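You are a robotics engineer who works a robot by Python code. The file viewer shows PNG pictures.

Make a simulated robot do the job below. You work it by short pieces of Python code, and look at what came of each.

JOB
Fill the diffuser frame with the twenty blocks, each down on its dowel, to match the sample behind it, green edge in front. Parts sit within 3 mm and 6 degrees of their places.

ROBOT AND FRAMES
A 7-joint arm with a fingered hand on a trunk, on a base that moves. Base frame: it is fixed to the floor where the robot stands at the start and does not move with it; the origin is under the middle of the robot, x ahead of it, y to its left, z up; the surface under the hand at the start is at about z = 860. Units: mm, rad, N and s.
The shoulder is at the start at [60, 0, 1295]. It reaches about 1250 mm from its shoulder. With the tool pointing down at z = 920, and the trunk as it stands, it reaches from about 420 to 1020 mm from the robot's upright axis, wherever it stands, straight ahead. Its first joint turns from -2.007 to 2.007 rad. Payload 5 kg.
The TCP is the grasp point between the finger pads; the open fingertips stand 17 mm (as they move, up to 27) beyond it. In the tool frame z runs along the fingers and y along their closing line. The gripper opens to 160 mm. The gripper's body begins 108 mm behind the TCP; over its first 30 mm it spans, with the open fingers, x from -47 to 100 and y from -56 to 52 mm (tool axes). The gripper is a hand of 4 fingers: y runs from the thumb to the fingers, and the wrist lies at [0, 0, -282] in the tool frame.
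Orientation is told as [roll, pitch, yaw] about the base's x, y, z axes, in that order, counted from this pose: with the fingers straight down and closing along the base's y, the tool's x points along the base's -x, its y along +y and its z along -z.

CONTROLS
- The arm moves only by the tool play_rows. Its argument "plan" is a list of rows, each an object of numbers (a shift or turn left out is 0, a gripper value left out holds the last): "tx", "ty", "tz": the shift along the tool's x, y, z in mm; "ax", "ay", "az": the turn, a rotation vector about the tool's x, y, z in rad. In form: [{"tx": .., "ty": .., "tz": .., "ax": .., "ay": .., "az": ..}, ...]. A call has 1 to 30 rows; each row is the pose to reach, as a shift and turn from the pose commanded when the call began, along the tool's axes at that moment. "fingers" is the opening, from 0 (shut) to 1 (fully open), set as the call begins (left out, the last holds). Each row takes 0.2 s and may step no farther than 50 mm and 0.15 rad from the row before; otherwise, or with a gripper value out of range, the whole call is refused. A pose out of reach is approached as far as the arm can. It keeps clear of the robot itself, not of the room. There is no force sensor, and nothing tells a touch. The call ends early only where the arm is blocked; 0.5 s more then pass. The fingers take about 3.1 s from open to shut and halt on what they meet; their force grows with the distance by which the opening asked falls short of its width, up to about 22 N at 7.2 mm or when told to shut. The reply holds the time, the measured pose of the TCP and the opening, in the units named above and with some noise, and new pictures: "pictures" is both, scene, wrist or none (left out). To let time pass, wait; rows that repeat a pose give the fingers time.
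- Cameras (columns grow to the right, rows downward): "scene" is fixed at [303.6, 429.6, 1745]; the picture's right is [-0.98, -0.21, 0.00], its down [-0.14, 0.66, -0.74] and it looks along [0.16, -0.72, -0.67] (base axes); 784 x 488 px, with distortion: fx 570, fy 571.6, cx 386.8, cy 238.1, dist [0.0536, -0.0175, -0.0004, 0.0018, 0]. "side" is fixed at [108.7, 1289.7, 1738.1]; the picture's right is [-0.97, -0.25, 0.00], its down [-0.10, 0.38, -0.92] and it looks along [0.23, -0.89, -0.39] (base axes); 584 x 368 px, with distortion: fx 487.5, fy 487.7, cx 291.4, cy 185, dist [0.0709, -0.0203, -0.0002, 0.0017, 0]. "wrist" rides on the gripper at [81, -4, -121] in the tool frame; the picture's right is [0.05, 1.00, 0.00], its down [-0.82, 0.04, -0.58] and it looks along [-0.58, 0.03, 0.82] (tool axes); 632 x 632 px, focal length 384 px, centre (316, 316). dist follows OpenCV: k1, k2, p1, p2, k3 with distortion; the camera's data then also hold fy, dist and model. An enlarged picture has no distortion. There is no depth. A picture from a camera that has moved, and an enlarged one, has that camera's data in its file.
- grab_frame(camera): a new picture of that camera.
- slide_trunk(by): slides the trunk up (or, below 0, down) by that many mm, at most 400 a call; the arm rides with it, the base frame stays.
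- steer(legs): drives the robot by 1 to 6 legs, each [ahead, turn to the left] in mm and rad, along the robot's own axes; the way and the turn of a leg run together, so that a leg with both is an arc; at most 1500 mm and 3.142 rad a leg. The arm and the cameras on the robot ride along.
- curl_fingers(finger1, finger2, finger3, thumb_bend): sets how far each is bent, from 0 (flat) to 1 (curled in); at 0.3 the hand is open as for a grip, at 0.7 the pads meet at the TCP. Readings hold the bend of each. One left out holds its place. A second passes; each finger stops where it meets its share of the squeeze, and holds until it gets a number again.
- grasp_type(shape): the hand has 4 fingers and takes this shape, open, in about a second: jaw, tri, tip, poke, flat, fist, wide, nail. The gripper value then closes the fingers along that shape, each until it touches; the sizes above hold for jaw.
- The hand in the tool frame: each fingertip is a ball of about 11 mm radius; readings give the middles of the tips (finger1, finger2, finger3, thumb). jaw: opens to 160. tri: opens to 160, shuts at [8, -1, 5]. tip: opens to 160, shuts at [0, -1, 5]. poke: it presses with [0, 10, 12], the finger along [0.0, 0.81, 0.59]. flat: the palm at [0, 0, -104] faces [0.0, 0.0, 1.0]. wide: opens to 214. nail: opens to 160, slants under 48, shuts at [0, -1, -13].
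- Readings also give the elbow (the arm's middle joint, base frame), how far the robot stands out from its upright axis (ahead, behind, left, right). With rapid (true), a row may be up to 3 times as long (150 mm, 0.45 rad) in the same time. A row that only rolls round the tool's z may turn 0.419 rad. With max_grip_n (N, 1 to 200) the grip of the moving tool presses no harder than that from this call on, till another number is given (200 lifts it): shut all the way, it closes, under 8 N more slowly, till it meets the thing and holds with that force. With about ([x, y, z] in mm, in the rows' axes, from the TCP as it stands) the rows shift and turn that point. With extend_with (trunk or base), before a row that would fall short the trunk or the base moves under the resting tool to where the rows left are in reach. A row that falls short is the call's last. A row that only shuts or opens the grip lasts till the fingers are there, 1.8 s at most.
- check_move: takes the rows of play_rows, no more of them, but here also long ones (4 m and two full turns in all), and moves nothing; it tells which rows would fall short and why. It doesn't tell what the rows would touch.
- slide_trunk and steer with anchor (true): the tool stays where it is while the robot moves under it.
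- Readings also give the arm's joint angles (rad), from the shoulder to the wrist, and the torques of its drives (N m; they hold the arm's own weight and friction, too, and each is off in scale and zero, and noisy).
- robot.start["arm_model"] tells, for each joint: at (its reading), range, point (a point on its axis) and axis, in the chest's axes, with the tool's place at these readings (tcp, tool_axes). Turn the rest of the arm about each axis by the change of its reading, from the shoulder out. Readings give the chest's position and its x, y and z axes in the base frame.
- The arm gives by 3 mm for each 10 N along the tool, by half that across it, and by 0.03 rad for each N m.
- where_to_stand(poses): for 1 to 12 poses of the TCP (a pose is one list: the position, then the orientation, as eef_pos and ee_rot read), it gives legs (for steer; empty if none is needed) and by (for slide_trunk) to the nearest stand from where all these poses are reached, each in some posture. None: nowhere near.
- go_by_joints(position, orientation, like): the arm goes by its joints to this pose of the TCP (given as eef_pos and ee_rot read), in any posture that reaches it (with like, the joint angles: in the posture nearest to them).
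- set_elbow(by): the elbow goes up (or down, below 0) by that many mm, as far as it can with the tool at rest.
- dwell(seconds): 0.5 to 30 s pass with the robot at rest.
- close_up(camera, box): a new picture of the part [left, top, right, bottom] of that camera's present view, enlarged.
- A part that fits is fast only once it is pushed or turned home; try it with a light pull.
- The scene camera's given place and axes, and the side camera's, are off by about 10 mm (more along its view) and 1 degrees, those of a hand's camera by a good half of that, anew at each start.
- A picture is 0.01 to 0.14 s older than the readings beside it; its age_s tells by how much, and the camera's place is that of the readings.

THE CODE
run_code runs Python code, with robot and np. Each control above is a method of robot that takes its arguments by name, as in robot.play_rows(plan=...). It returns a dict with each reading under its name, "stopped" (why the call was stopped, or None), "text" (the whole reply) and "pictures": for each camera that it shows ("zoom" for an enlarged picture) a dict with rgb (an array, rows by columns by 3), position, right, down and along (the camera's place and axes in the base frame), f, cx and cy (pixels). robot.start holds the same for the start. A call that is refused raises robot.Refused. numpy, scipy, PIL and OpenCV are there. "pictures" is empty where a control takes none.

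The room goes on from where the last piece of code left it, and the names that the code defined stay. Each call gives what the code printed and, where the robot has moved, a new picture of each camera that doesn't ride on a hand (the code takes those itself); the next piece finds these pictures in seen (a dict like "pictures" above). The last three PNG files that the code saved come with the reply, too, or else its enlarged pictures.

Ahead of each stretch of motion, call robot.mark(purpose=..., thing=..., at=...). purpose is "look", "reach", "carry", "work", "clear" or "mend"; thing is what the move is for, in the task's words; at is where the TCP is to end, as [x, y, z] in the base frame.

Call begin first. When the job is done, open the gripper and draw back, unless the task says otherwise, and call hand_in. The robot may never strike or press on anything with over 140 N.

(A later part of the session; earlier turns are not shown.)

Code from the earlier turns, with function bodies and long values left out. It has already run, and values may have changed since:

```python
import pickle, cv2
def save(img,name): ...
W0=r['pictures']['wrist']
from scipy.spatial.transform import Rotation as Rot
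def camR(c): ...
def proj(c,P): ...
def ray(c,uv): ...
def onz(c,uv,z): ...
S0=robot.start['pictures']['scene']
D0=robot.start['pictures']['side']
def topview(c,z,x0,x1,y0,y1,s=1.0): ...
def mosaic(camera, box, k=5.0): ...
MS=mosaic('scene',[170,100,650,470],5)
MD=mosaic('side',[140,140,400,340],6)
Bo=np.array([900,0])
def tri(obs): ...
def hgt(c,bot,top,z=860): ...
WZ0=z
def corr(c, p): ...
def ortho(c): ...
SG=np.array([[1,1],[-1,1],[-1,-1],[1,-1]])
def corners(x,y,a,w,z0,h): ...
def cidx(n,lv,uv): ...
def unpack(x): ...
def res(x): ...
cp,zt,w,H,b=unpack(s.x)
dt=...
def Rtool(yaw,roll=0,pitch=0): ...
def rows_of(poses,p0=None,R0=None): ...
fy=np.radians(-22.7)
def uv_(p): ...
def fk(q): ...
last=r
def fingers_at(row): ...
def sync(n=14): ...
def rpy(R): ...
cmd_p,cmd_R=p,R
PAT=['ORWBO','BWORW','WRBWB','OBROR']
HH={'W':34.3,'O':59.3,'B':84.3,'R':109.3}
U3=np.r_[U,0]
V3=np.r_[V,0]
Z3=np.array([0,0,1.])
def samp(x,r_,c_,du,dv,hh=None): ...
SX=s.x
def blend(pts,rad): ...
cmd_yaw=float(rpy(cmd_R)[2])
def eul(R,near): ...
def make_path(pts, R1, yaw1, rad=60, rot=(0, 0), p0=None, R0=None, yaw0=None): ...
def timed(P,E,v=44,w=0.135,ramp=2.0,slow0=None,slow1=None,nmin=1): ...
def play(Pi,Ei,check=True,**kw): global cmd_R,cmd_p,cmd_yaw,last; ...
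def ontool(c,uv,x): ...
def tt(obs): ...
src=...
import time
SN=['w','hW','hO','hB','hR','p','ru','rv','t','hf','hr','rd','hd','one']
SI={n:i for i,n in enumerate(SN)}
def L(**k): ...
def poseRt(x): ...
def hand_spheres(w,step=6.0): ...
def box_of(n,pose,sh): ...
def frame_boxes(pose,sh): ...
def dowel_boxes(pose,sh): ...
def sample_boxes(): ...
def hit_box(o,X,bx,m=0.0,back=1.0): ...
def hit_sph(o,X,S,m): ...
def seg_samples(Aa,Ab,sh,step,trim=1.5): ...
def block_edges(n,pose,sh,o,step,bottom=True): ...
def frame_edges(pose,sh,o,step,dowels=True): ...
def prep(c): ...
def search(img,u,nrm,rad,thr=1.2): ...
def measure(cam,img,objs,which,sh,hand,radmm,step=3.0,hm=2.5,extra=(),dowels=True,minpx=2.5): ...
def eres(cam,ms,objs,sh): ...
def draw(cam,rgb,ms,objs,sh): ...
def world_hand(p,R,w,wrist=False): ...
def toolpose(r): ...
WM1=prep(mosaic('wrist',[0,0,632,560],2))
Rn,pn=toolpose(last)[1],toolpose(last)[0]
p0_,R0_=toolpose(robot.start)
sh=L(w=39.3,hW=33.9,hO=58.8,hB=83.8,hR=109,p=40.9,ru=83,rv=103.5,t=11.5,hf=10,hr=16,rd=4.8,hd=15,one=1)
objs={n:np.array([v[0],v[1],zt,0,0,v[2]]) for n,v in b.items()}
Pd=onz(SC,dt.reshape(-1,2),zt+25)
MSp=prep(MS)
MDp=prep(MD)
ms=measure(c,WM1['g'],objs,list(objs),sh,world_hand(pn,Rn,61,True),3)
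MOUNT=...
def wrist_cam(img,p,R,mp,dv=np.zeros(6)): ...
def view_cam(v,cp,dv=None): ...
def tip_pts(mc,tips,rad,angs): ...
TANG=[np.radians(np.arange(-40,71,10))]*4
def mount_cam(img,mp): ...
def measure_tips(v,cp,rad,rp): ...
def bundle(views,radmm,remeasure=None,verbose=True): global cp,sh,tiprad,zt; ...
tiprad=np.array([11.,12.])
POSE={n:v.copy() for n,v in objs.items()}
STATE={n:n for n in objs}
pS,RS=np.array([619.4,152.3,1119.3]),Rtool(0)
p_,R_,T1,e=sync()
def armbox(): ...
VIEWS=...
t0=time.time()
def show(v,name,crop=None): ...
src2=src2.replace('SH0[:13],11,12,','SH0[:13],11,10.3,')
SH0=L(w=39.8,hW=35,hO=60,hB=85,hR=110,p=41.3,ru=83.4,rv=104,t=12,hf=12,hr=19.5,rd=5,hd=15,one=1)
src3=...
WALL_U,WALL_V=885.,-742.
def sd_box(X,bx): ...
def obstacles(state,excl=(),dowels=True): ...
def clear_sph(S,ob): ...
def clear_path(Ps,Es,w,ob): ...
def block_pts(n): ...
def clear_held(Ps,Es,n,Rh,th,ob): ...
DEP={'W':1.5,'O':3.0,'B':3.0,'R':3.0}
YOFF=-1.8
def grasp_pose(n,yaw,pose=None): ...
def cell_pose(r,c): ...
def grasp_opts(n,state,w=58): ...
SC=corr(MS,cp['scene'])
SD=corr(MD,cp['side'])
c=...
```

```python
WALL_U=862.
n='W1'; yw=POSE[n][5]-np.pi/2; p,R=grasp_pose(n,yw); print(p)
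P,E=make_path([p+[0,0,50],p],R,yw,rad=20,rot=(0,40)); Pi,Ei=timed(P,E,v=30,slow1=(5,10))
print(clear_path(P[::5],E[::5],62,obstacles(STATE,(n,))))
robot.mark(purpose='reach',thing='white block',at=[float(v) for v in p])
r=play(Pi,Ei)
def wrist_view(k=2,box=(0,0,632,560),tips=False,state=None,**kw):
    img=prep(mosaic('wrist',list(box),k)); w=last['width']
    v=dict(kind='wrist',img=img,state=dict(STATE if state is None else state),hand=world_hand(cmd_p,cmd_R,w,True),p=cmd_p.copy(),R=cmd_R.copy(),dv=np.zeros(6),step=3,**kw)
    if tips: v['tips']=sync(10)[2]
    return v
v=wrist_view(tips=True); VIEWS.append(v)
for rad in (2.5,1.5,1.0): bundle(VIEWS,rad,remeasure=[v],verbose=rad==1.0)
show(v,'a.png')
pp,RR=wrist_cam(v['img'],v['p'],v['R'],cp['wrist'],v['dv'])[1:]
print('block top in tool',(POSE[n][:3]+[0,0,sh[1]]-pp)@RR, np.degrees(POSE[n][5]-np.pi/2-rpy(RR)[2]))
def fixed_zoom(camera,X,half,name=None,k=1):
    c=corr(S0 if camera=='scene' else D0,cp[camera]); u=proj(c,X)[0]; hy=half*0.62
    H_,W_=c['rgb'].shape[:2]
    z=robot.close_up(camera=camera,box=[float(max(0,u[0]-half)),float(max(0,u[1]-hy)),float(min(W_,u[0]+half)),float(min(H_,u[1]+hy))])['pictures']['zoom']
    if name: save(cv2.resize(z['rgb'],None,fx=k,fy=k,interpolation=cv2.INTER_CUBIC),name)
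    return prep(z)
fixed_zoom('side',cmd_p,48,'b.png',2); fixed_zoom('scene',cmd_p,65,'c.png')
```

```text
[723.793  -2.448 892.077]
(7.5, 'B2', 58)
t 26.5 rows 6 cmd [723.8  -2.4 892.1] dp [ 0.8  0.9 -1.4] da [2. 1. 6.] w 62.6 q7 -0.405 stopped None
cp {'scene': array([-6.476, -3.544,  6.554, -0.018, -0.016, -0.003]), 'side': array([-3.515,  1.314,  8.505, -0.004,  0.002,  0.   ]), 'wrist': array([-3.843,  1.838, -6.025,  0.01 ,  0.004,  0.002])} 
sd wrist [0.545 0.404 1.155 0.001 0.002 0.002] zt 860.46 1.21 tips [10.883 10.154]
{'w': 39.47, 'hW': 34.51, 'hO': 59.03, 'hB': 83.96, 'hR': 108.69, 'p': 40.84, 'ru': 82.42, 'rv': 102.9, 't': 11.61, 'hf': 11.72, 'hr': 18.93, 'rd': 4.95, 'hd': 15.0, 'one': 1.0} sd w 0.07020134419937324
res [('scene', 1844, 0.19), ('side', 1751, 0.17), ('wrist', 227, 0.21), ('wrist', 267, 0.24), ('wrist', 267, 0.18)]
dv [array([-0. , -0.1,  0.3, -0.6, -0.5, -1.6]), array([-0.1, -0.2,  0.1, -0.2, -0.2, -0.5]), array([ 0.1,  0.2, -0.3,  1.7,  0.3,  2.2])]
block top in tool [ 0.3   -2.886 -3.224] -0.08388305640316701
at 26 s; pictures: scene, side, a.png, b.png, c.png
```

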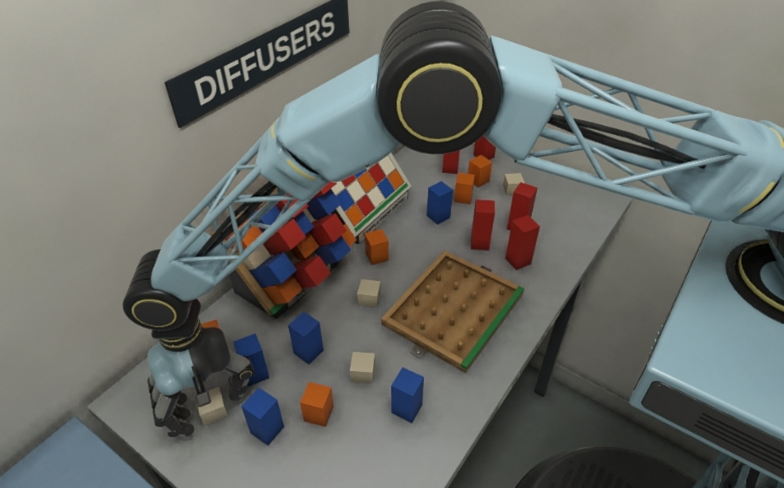

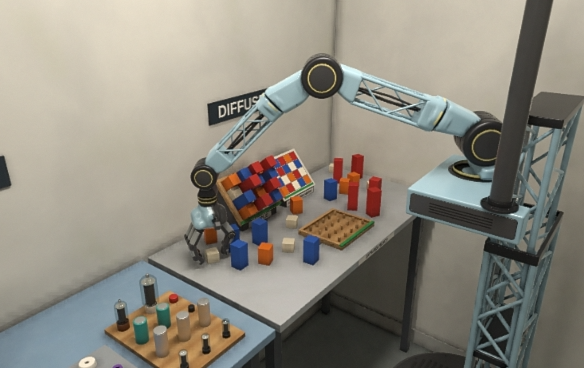

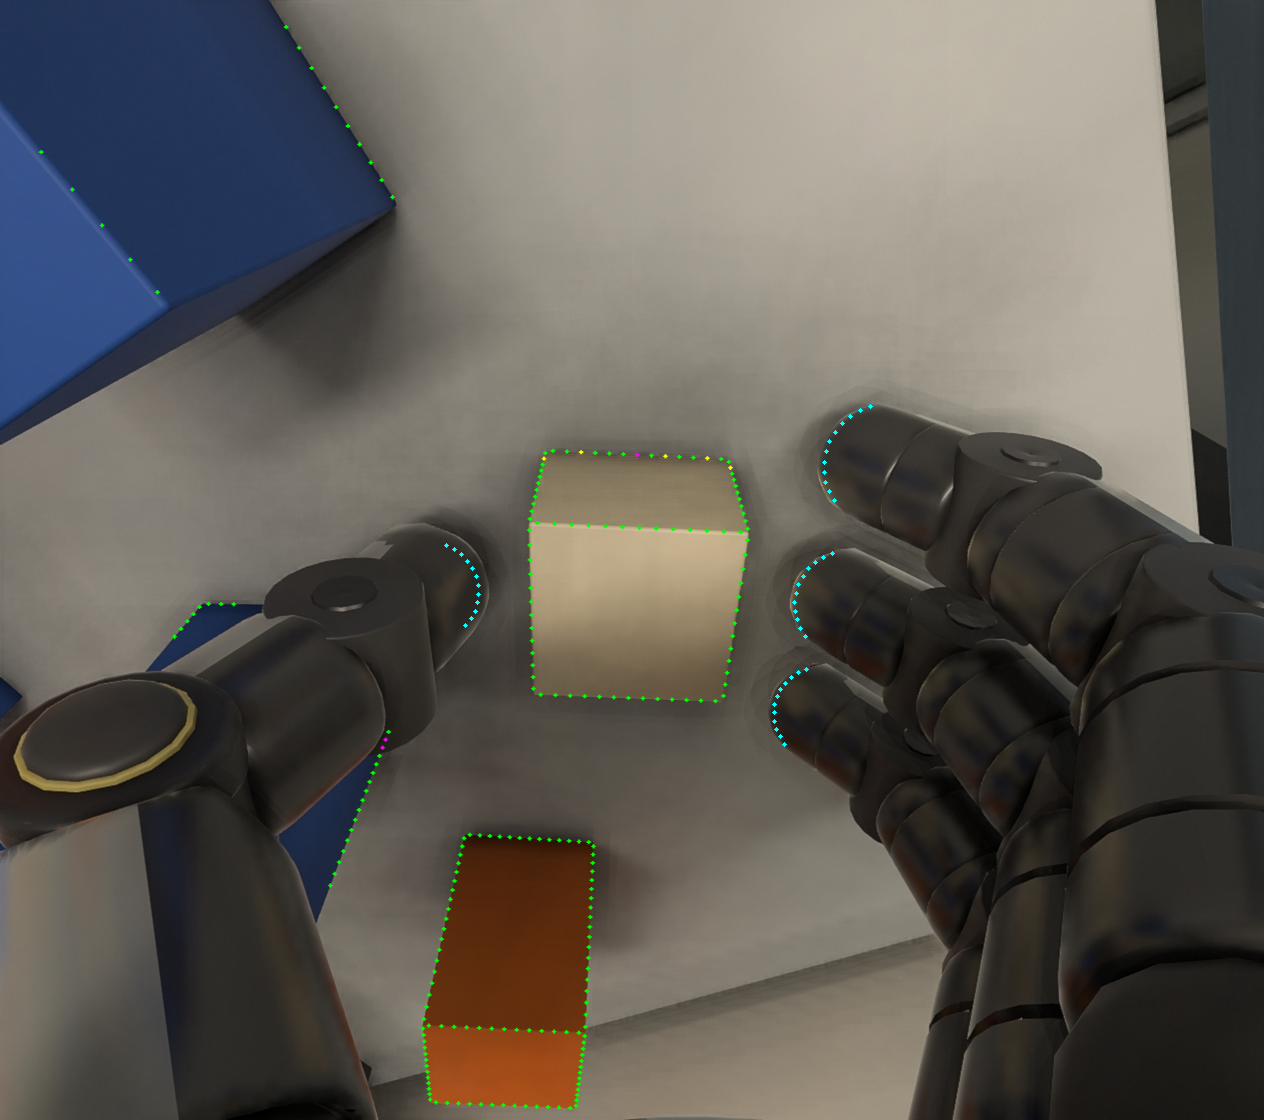

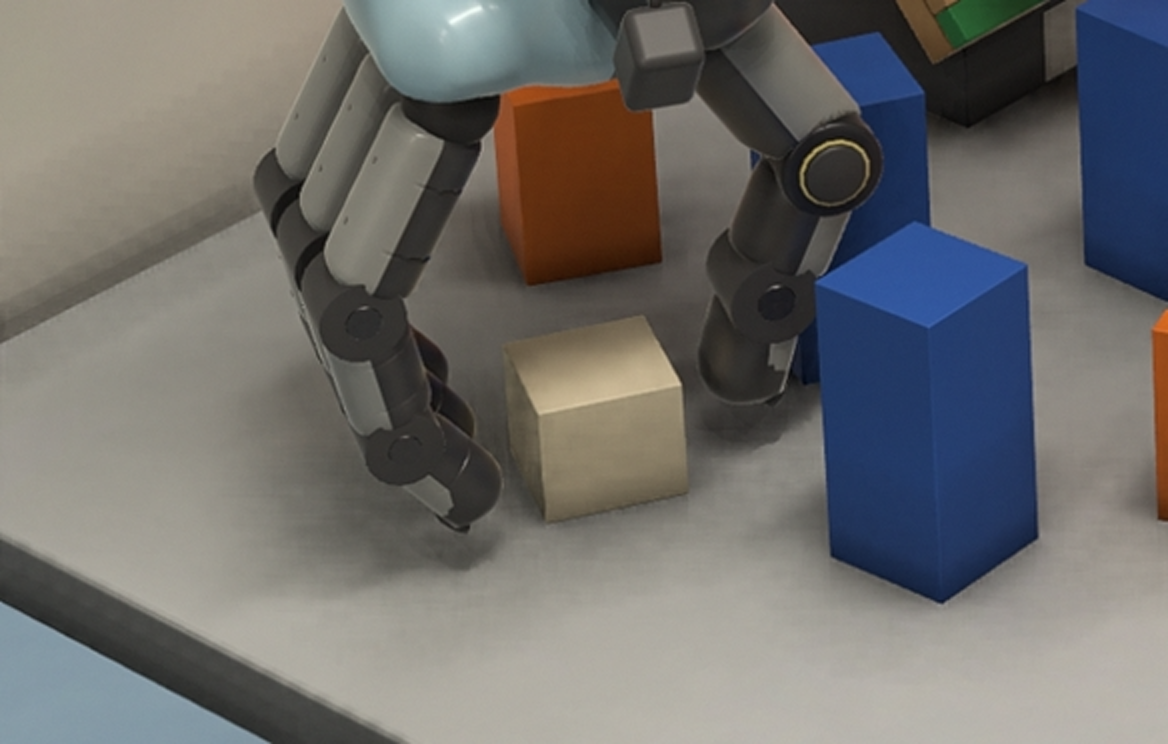

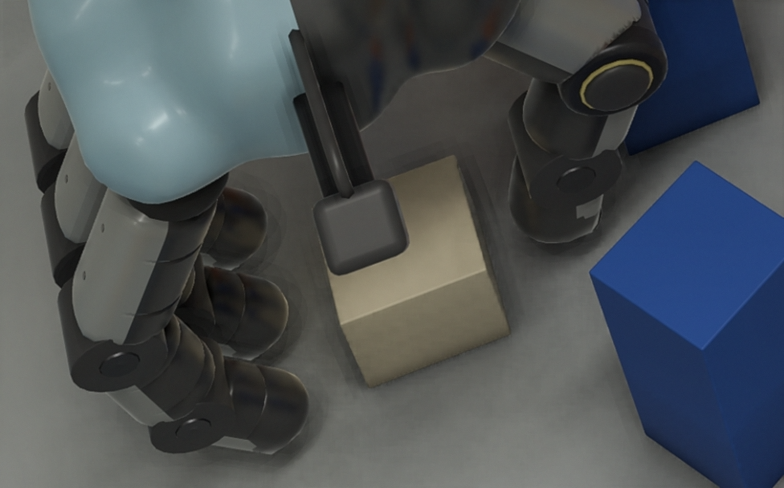

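```python
src2=src2.replace('SH0[:13],11,10.3,','SH0[:13],11,12.5,'); exec(src2); tiprad[1]=12.3
VIEWS[3]['tips']=None
for rad in (1.5,1.0,1.0): bundle(VIEWS,rad,remeasure=[v],verbose=False)
bundle(VIEWS,1.0)
print(v['tips'])
pp,RR=wrist_cam(v['img'],v['p'],v['R'],cp['wrist'],v['dv'])[1:]
print('block top in tool',(POSE[n][:3]+[0,0,sh[1]]-pp)@RR, np.degrees(POSE[n][5]-np.pi/2-rpy(RR)[2]))
show(v,'a.png',np.s_[300:900,300:1000])
z=robot.close_up(camera='wrist',box=[190,190,490,390])['pictures']['zoom']; print(z['age_s'],z['position'],z['f']); save(z['rgb'],'b.png')
```

```text
cp {'scene': array([-6.176, -4.097,  5.699, -0.018, -0.017, -0.004]), 'side': array([-2.349,  0.517,  7.835, -0.004,  0.001,  0.   ]), 'wrist': array([-3.357,  2.097, -7.038,  0.01 ,  0.005,  0.001])} 
sd wrist [0.54  0.44  1.258 0.001 0.002 0.002] zt 861.44 1.3 tips [10.902 12.599]
{'w': 39.47, 'hW': 34.51, 'hO': 59.03, 'hB': 83.95, 'hR': 108.69, 'p': 40.83, 'ru': 82.41, 'rv': 102.88, 't': 11.61, 'hf': 11.72, 'hr': 18.92, 'rd': 4.95, 'hd': 15.0, 'one': 1.0} sd w 0.07011629527319933
res [('scene', 1840, 0.2), ('side', 1749, 0.17), ('wrist', 227, 0.21), ('wrist', 219, 0.2), ('wrist', 278, 0.18)]
dv [array([ 0.1, -0.1,  0.3, -0.7, -0.9, -1.5]), array([-0.2, -0.2,  0.1, -0.1, -0. , -0.7]), array([ 0.1,  0.2, -0.3,  1.8,  0.5,  2. ])]
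[[ 30.191  41.942   6.213]
 [ -0.115  41.657   5.99 ]
 [-30.126  42.069   6.073]
 [ -0.123 -44.125   4.022]]
block top in tool [ 0.688 -2.308 -4.211] -0.004637297605635819
0.104 [ 671.5   59.2 1013.6] 808.3
at 26 s; pictures: a.png, b.png
```

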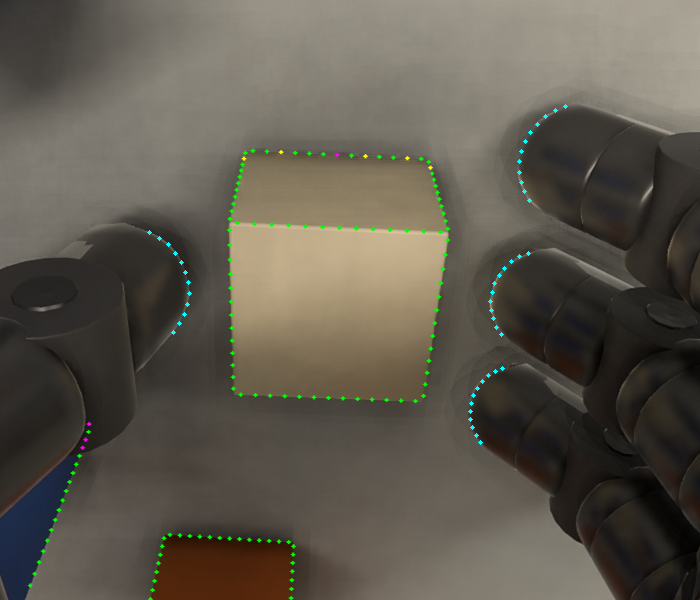

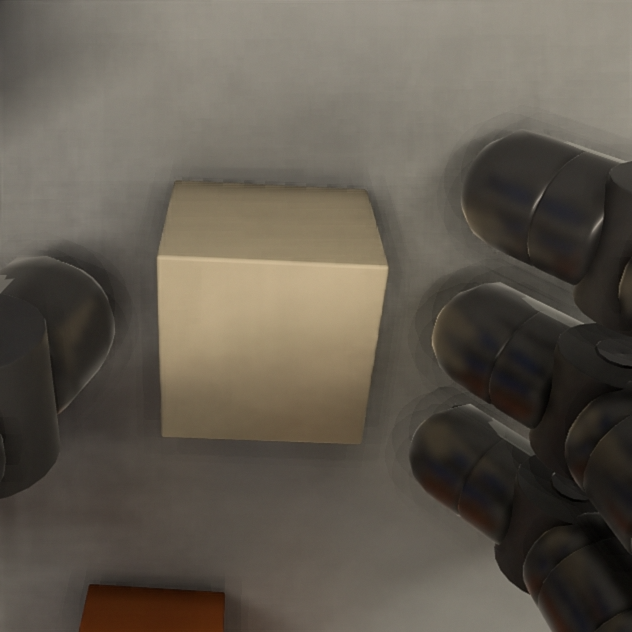

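```python
print(last['fingertips'])
def overlay(camera,X,half,name,k=2,pp=None,RR=None,blocks=()):
    z=fixed_zoom(camera,X,half); c=corr(z,cp[camera]); im=cv2.resize(z['rgb'],None,fx=k,fy=k,interpolation=cv2.INTER_CUBIC)
    f=lambda u:(int(((u[0]+.5)*k-.5)*8),int(((u[1]+.5)*k-.5)*8))
    if pp is not None:
        for T,rr in zip([[30,41.5,6],[0,41.5,6],[-30,41.5,6],[0,-43.7,4]],[11,11,11,12.6]):
            C=pp+RR@T; d=C-c['position']; d/=np.linalg.norm(d); e1=np.cross(d,Z3); e1/=np.linalg.norm(e1); e2=np.cross(d,e1)
            for a in np.arange(0,6.28,.25): cv2.circle(im,f(proj(c,C+rr*(np.cos(a)*e1+np.sin(a)*e2))[0]),10,(0,255,255),-1,cv2.LINE_AA,3)
    for n_,q in blocks:
        R,t=poseRt(q); C=corners(0,0,0,sh[0],0,sh[SI['h'+n_[0]]])@R.T+t
        for u in proj(c,C): cv2.circle(im,f(u),14,(0,255,0),-1,cv2.LINE_AA,3)
    save(im,name)
overlay('side',cmd_p,40,'a.png',2,pp,RR,[(n,POSE[n])]); overlay('scene',cmd_p,60,'b.png',1.5,pp,RR,[(n,POSE[n])])
```

```text
[[30.5, 42.0, 6.2], [0.9, 41.8, 5.5], [-29.9, 41.1, 6.8], [0.6, -44.7, 3.4]]
at 26 s; pictures: a.png, b.png
```

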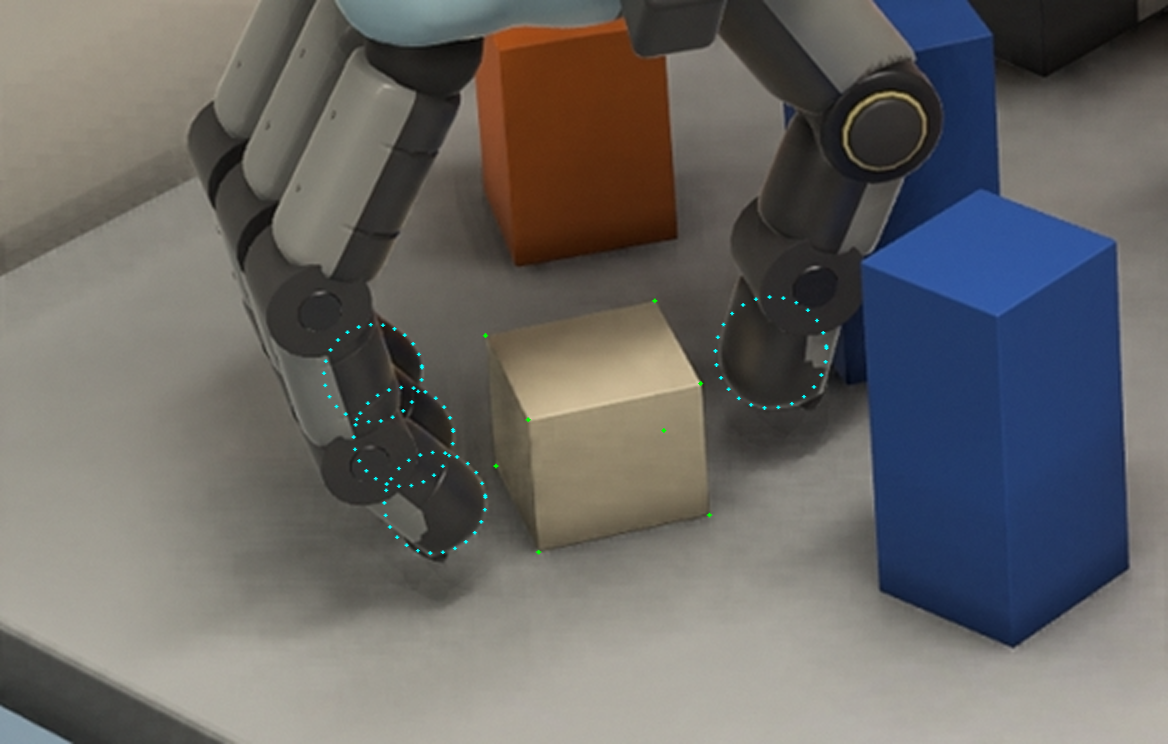

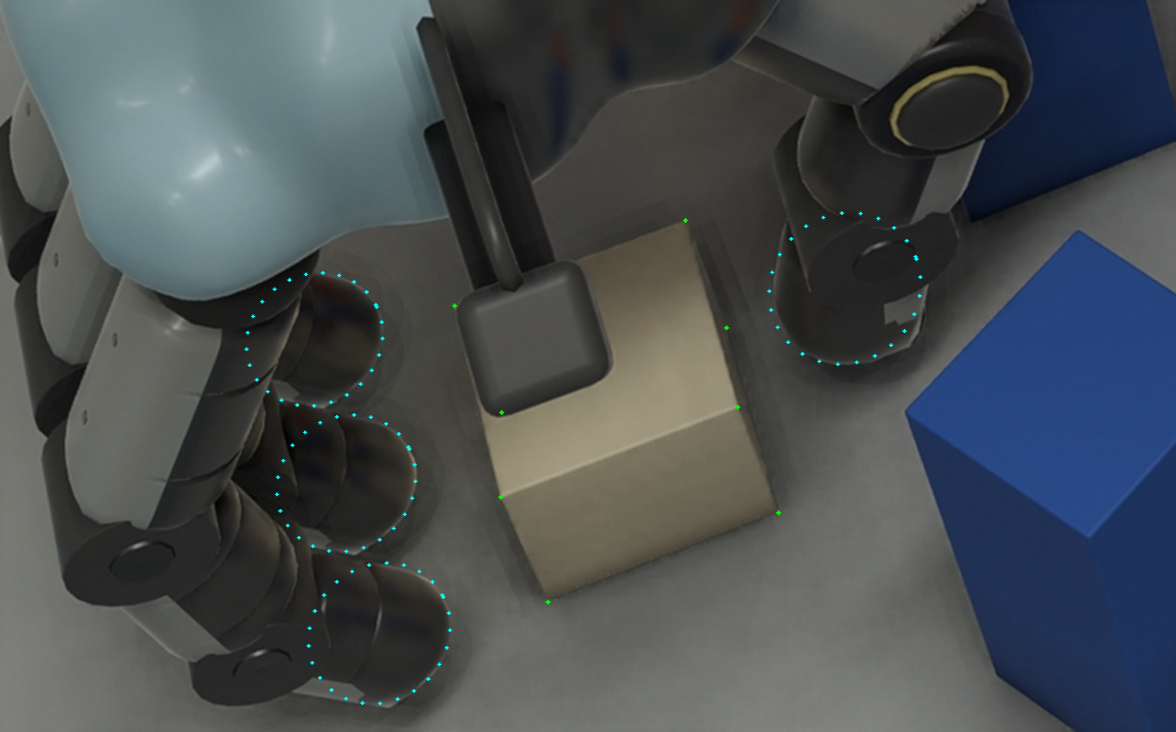

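```python
YOFF=-0.3; DEP['W']=2.0
p,R=grasp_pose(n,yw); p=p-(pp-cmd_p); print(p-cmd_p)
robot.mark(purpose='reach',thing='white block',at=[float(a) for a in p])
r=play(np.array([p]*4),np.array([[0,0,yw]]*4),fingers=0.205); print(r['fingertips'],r['bend'])
z=robot.close_up(camera='wrist',box=[190,170,490,400])['pictures']['zoom']; save(z['rgb'],'a.png')
fixed_zoom('side',cmd_p,40,'b.png',2); fixed_zoom('scene',cmd_p,60,'c.png');
```

```text
[-2.007 -0.692  2.211]
t 27.7 rows 4 cmd [721.8  -3.1 894.3] dp [ 0.3  1.1 -1.3] da [ 1. -2.  6.] w 38.0 q7 -0.405 stopped None
[[30.0, 28.4, 5.6], [-0.4, 29.9, 5.6], [-29.8, 28.8, 5.6], [0.3, -31.4, 3.8]] [0.61, 0.6, 0.61, 0.6]
at 28 s; pictures: scene, side, a.png, b.png, c.png
```

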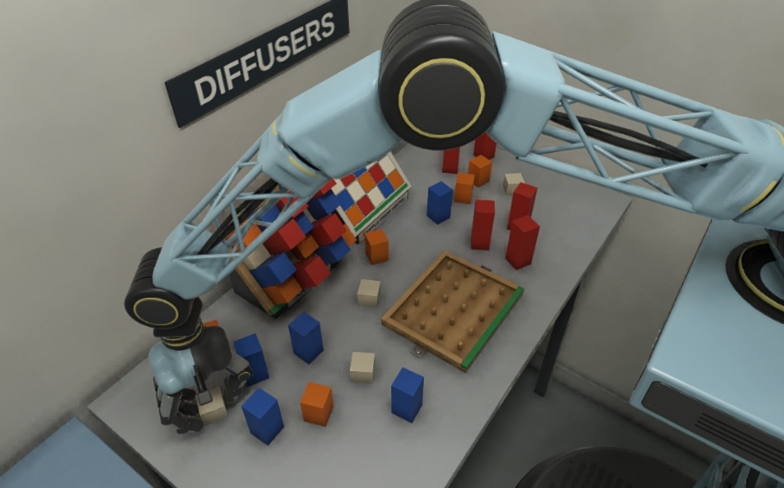

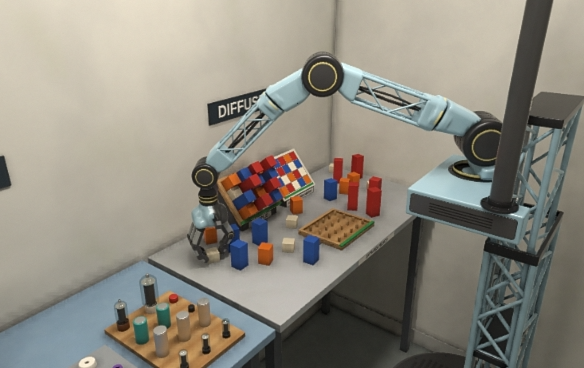

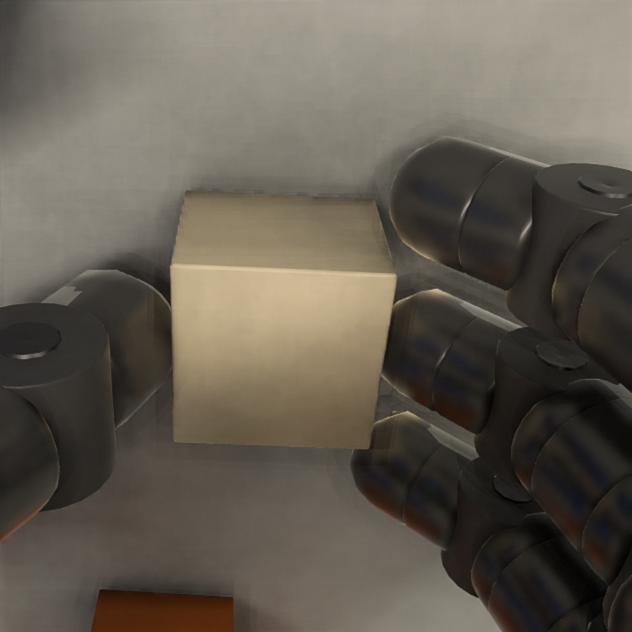

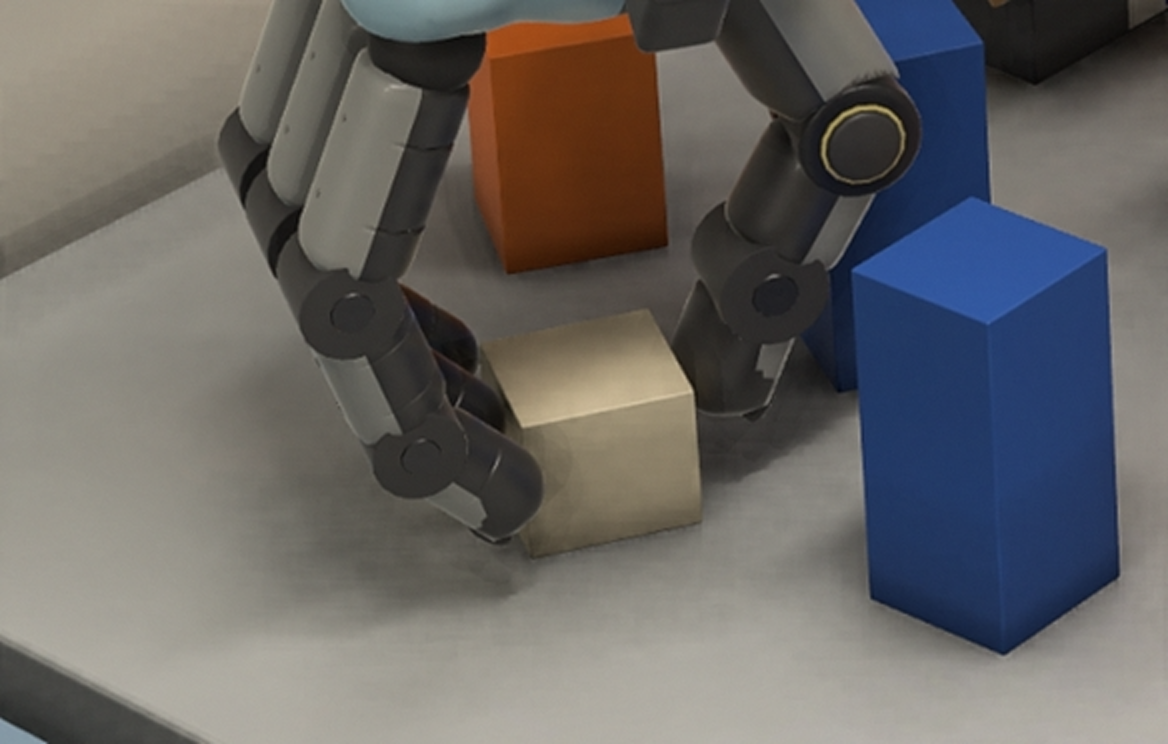

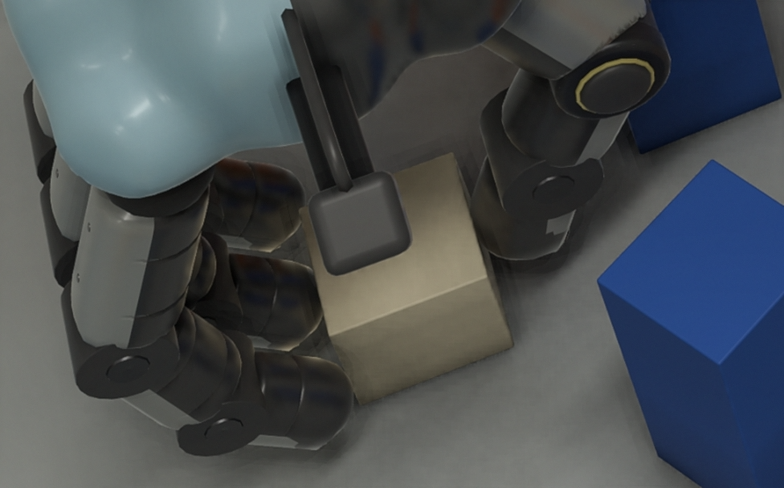

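```python
def pose6(R,t): return np.r_[t,Rot.from_matrix(R).as_euler('xyz')]
def start_hold(n,pp,RR):
    R,t=poseRt(POSE[STATE[n]]); k=np.round((rpy(RR)[2]-POSE[STATE[n]][5])/(np.pi/2))
    R=R@Rot.from_euler('z',k*np.pi/2).as_matrix()
    return RR.T@R,RR.T@(t-pp)
def place_pose(Rh,th,cell,yaw,up=0.0):
    q=cell_pose(*cell); k=np.round((yaw-q[5])/(np.pi/2)); Rb=Rot.from_euler('z',q[5]+k*np.pi/2).as_matrix()
    R=Rb@Rh.T; return q[:3]+[0,0,up]-R@th,R
Rh,th=start_hold(n,cmd_p,cmd_R); print(Rh,th)
cell=(0,2); ph,Rp=place_pose(Rh,th,cell,fy,up=24)
zc=1000
P,E=make_path([np.r_[cmd_p[:2],zc],np.r_[ph[:2],zc],ph],Rp,fy,rad=[35,65],rot=(80,40))
ob=obstacles(STATE,(n,)); print(clear_path(P[::4],E[::4],40,ob),clear_held(P[::4],E[::4],n,Rh,th,ob),clear_held(P[:200:4],E[:200:4],n,Rh,th,ob))
Pi,Ei=timed(P,E,slow0=(3,14),slow1=(5,14)); print(len(Pi))
```

```text
[[-1.     0.002  0.   ]
 [ 0.002  1.     0.   ]
 [ 0.     0.    -1.   ]] [ 0.474  0.047 32.844]
(7.0, 'B2', 0) (15.5, 'dowel02', 74) (22.3, 'B2', 16)
19
at 28 s; pictures: none, as the robot has not moved
```

```python
assert clear_path(P[::4],E[::4],40,ob)[0]>6 and clear_held(P[::4],E[::4],n,Rh,th,ob)[0]>6
robot.mark(purpose='carry',thing='white block',at=[float(a) for a in ph])
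r=play(Pi,Ei); print(r['fingertips'])
POSE[n+'h']=pose6(cmd_R@Rh,cmd_p+cmd_R@th); STATE[n]=n+'h'
v=wrist_view(); VIEWS.append(v)
for rad in (3.5,2.5,1.5,1.0,1.0): bundle(VIEWS,rad,remeasure=[v],verbose=False)
bundle(VIEWS,1.0,remeasure=[v])
show(v,'a.png'); print(POSE[n+'h'],cell_pose(*cell))
pp,RR=wrist_cam(v['img'],v['p'],v['R'],cp['wrist'],v['dv'])[1:]
Rb,tb=poseRt(POSE[n+'h']); print('in hand',RR.T@(tb-pp),Rot.from_matrix(RR.T@Rb@Rh.T).as_rotvec())
overlay('side',cmd_p,40,'b.png',2,blocks=[(n,POSE[n+'h'])]); overlay('scene',cmd_p,65,'c.png',1.5,blocks=[(n,POSE[n+'h'])])
```

```text
t 31.9 rows 19 cmd [ 299.6 -290.5  930. ] dp [-0.3 -0.7 -0.2] da [ 4. -1. -0.] w 34.0 q7 -1.089 stopped None
[[29.7, 26.7, 5.6], [-0.2, 31.0, 6.2], [-29.8, 25.8, 5.9], [0.4, -29.3, 3.9]]
cp {'scene': array([-4.108, -4.902,  5.326, -0.018, -0.02 , -0.006]), 'side': array([ 2.841,  0.246,  6.392, -0.004, -0.002, -0.001]), 'wrist': array([-3.448,  1.978, -7.144,  0.009,  0.007, -0.   ])} 
sd wrist [0.48  0.412 1.124 0.001 0.001 0.001] zt 860.85 1.07 tips [10.751 12.753]
{'w': 39.54, 'hW': 34.45, 'hO': 59.16, 'hB': 84.11, 'hR': 108.88, 'p': 40.89, 'ru': 82.55, 'rv': 103.06, 't': 11.56, 'hf': 11.83, 'hr': 19.08, 'rd': 4.94, 'hd': 15.0, 'one': 1.0} sd w 0.04800598870253349
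res [('scene', 1840, 0.2), ('side', 1749, 0.18), ('wrist', 227, 0.19), ('wrist', 219, 0.2), ('wrist', 278, 0.19), ('wrist', 603, 0.26)]
dv [array([-0.1, -0.2,  0.3, -1.5,  0. , -0.9]), array([-0.1, -0.2, -0.1, -0.1,  0.2,  0.3]), array([ 0.2,  0.2, -0.7,  1.9,  0.6,  3. ]), array([-0. ,  0.2,  0.5,  1. , -1.6, -2.2])]
[ 300.438 -289.861  896.911   -0.022    0.015   -0.398] [ 299.915 -292.102  872.678    0.       0.      -0.395]
in hand [-0.334  0.371 33.601] [ 0.024  0.016 -0.003]
at 32 s; pictures: scene, side, a.png, b.png, c.png
```

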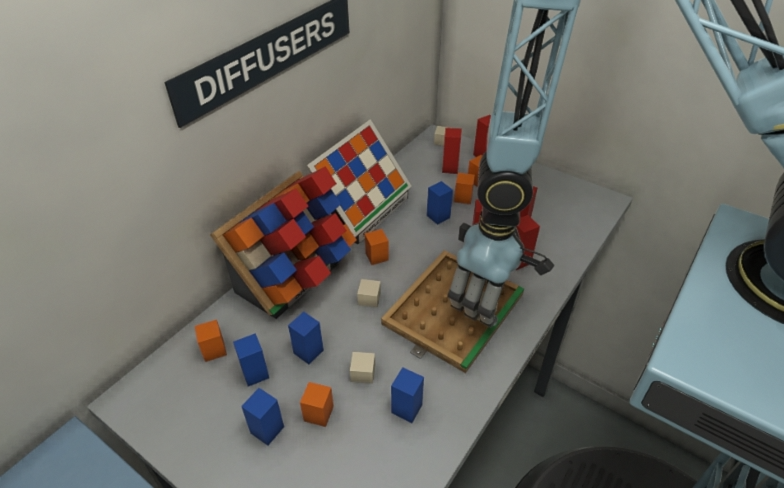

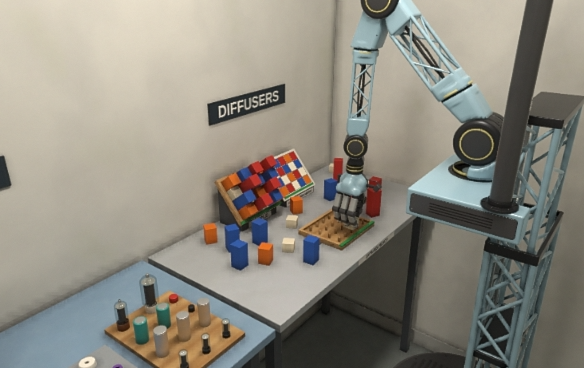

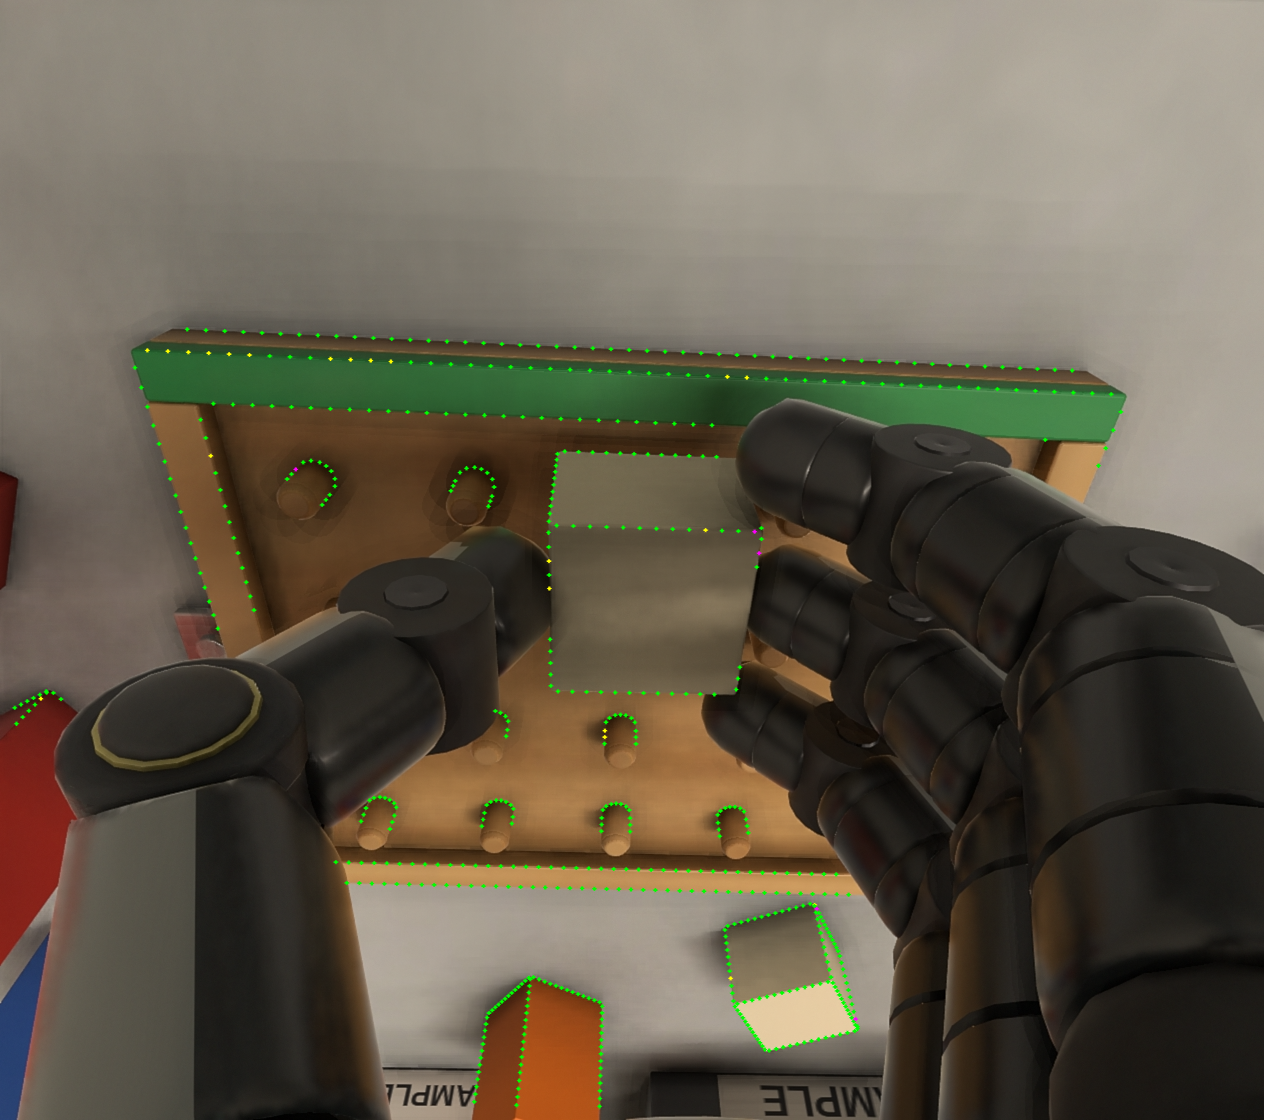

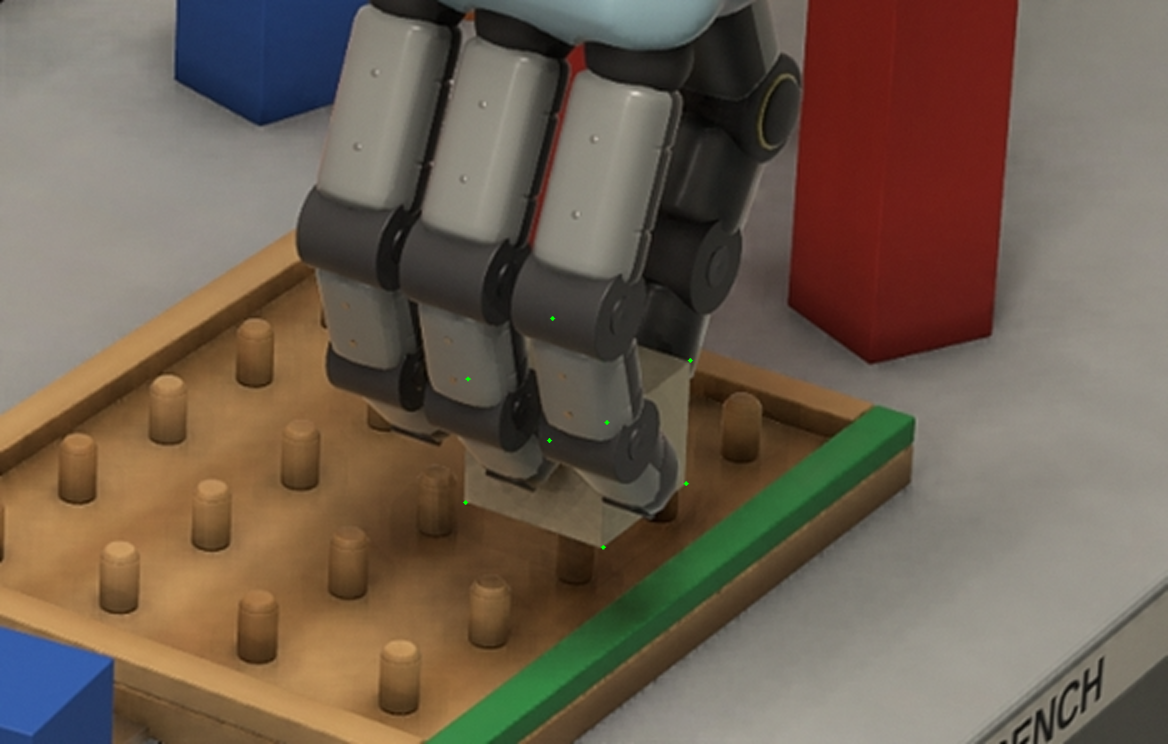

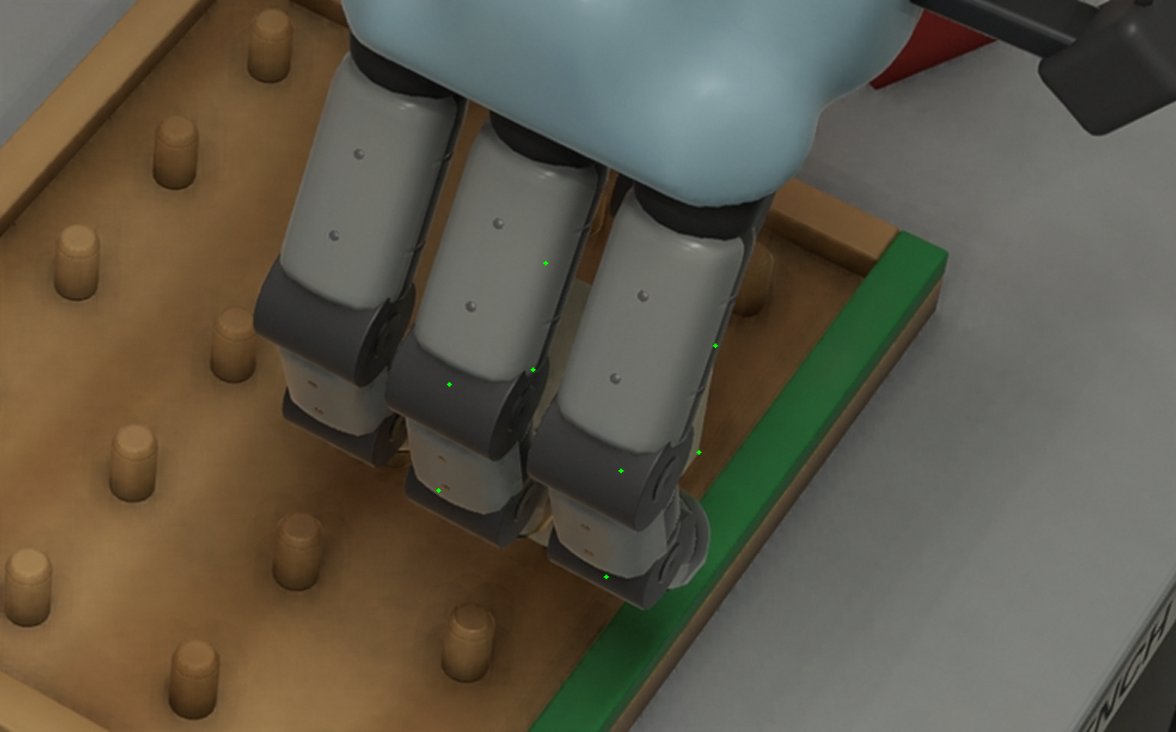

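```python
def cmd_for(qb,cell,up):
    # commanded tool pose that puts the held block (now at qb) upright on the cell
    Rb,tb=poseRt(qb); q=cell_pose(*cell); k=np.round((qb[5]-q[5])/(np.pi/2)); Rt=Rot.from_euler('z',q[5]+k*np.pi/2).as_matrix()
    D=Rt@Rb.T; return q[:3]+[0,0,up]+D@(cmd_p-tb), D@cmd_R
def lower_rows(qb,cell,ups):
    Ps=[];Es=[]
    for u in ups:
        p,R=cmd_for(qb,cell,u); Ps.append(p); Es.append(eul(R,cmd_yaw))
    return np.array(Ps),np.array(Es)
Pi,Ei=lower_rows(POSE[n+'h'],cell,[22,19,16,13,9,5,2,0.5]); print(Pi[-1],Ei[-1])
robot.mark(purpose='carry',thing='white block',at=[float(a) for a in Pi[-1]])
Rh,th=cmd_R.T@Rb,cmd_R.T@(tb-cmd_p); tq0=last['joint torques']; dv0=v['dv'].copy()
r=play(Pi,Ei); print(r['fingertips'],tq0,r['joint torques'])
POSE[n+'2h']=pose6(cmd_R@Rh,cmd_p+cmd_R@th); STATE[n]=n+'2h'
v=wrist_view(); v['dv']=dv0; VIEWS.append(v)
for rad in (2.5,1.5,1.0,1.0): bundle(VIEWS,rad,remeasure=[v],verbose=False)
bundle(VIEWS,1.0,remeasure=[v])
show(v,'a.png'); print(POSE[n+'2h'],cell_pose(*cell))
pp,RR=wrist_cam(v['img'],v['p'],v['R'],cp['wrist'],v['dv'])[1:]
Rb,tb=poseRt(POSE[n+'2h']); print('in hand',RR.T@(tb-pp),Rot.from_matrix(RR.T@Rb@Rh.T).as_rotvec())
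overlay('side',cmd_p,40,'b.png',2,blocks=[(n,POSE[n+'2h'])])
```

```text
[ 298.365 -293.192  906.232] [ 0.022 -0.015 -0.398]
t 34.0 rows 8 cmd [ 298.4 -293.2  906.2] dp [ 0.2  1.  -0.2] da [-0.  0. -2.] w 34.0 q7 -1.098 stopped None
[[29.7, 26.7, 5.6], [-0.2, 31.0, 6.2], [-29.8, 25.8, 5.9], [0.8, -29.9, 4.0]] [1.62, -39.75, -0.56, 1.18, 0.14, 0.03, -0.57] [1.99, -40.11, -0.84, 1.84, 0.0, -0.06, -0.6]
cp {'scene': array([-3.756, -4.985,  5.112, -0.018, -0.02 , -0.006]), 'side': array([ 3.586,  0.371,  5.661, -0.004, -0.003, -0.002]), 'wrist': array([-3.293,  1.931, -6.984,  0.009,  0.006,  0.001])} 
sd wrist [0.465 0.4   1.084 0.001 0.001 0.001] zt 860.39 1.01 tips [10.722 12.831]
{'w': 39.57, 'hW': 34.45, 'hO': 59.22, 'hB': 84.18, 'hR': 108.95, 'p': 40.91, 'ru': 82.61, 'rv': 103.13, 't': 11.55, 'hf': 11.84, 'hr': 19.13, 'rd': 4.93, 'hd': 15.0, 'one': 1.0} sd w 0.0440524820913113
res [('scene', 1840, 0.21), ('side', 1749, 0.18), ('wrist', 227, 0.18), ('wrist', 219, 0.21), ('wrist', 278, 0.2), ('wrist', 603, 0.26), ('wrist', 535, 0.28)]
dv [array([-0.1, -0.2,  0.3, -1.4,  0.2, -0.1]), array([-0.1, -0.2, -0.2,  0. ,  0.1,  1. ]), array([ 0.2,  0.2, -0.9,  2. ,  0.6,  3.8]), array([-0.1, -0.1,  0.3,  0.6, -1.3, -1.1]), array([ 0.1,  0.2,  0.4,  0.3, -0.5, -3.5])]
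[ 299.472 -292.185  873.249   -0.002    0.004   -0.398] [ 299.888 -292.46   872.227    0.       0.      -0.394]
in hand [-0.035  0.302 33.403] [ 0.003  0.004 -0.001]
at 34 s; pictures: scene, side, a.png, b.png
```

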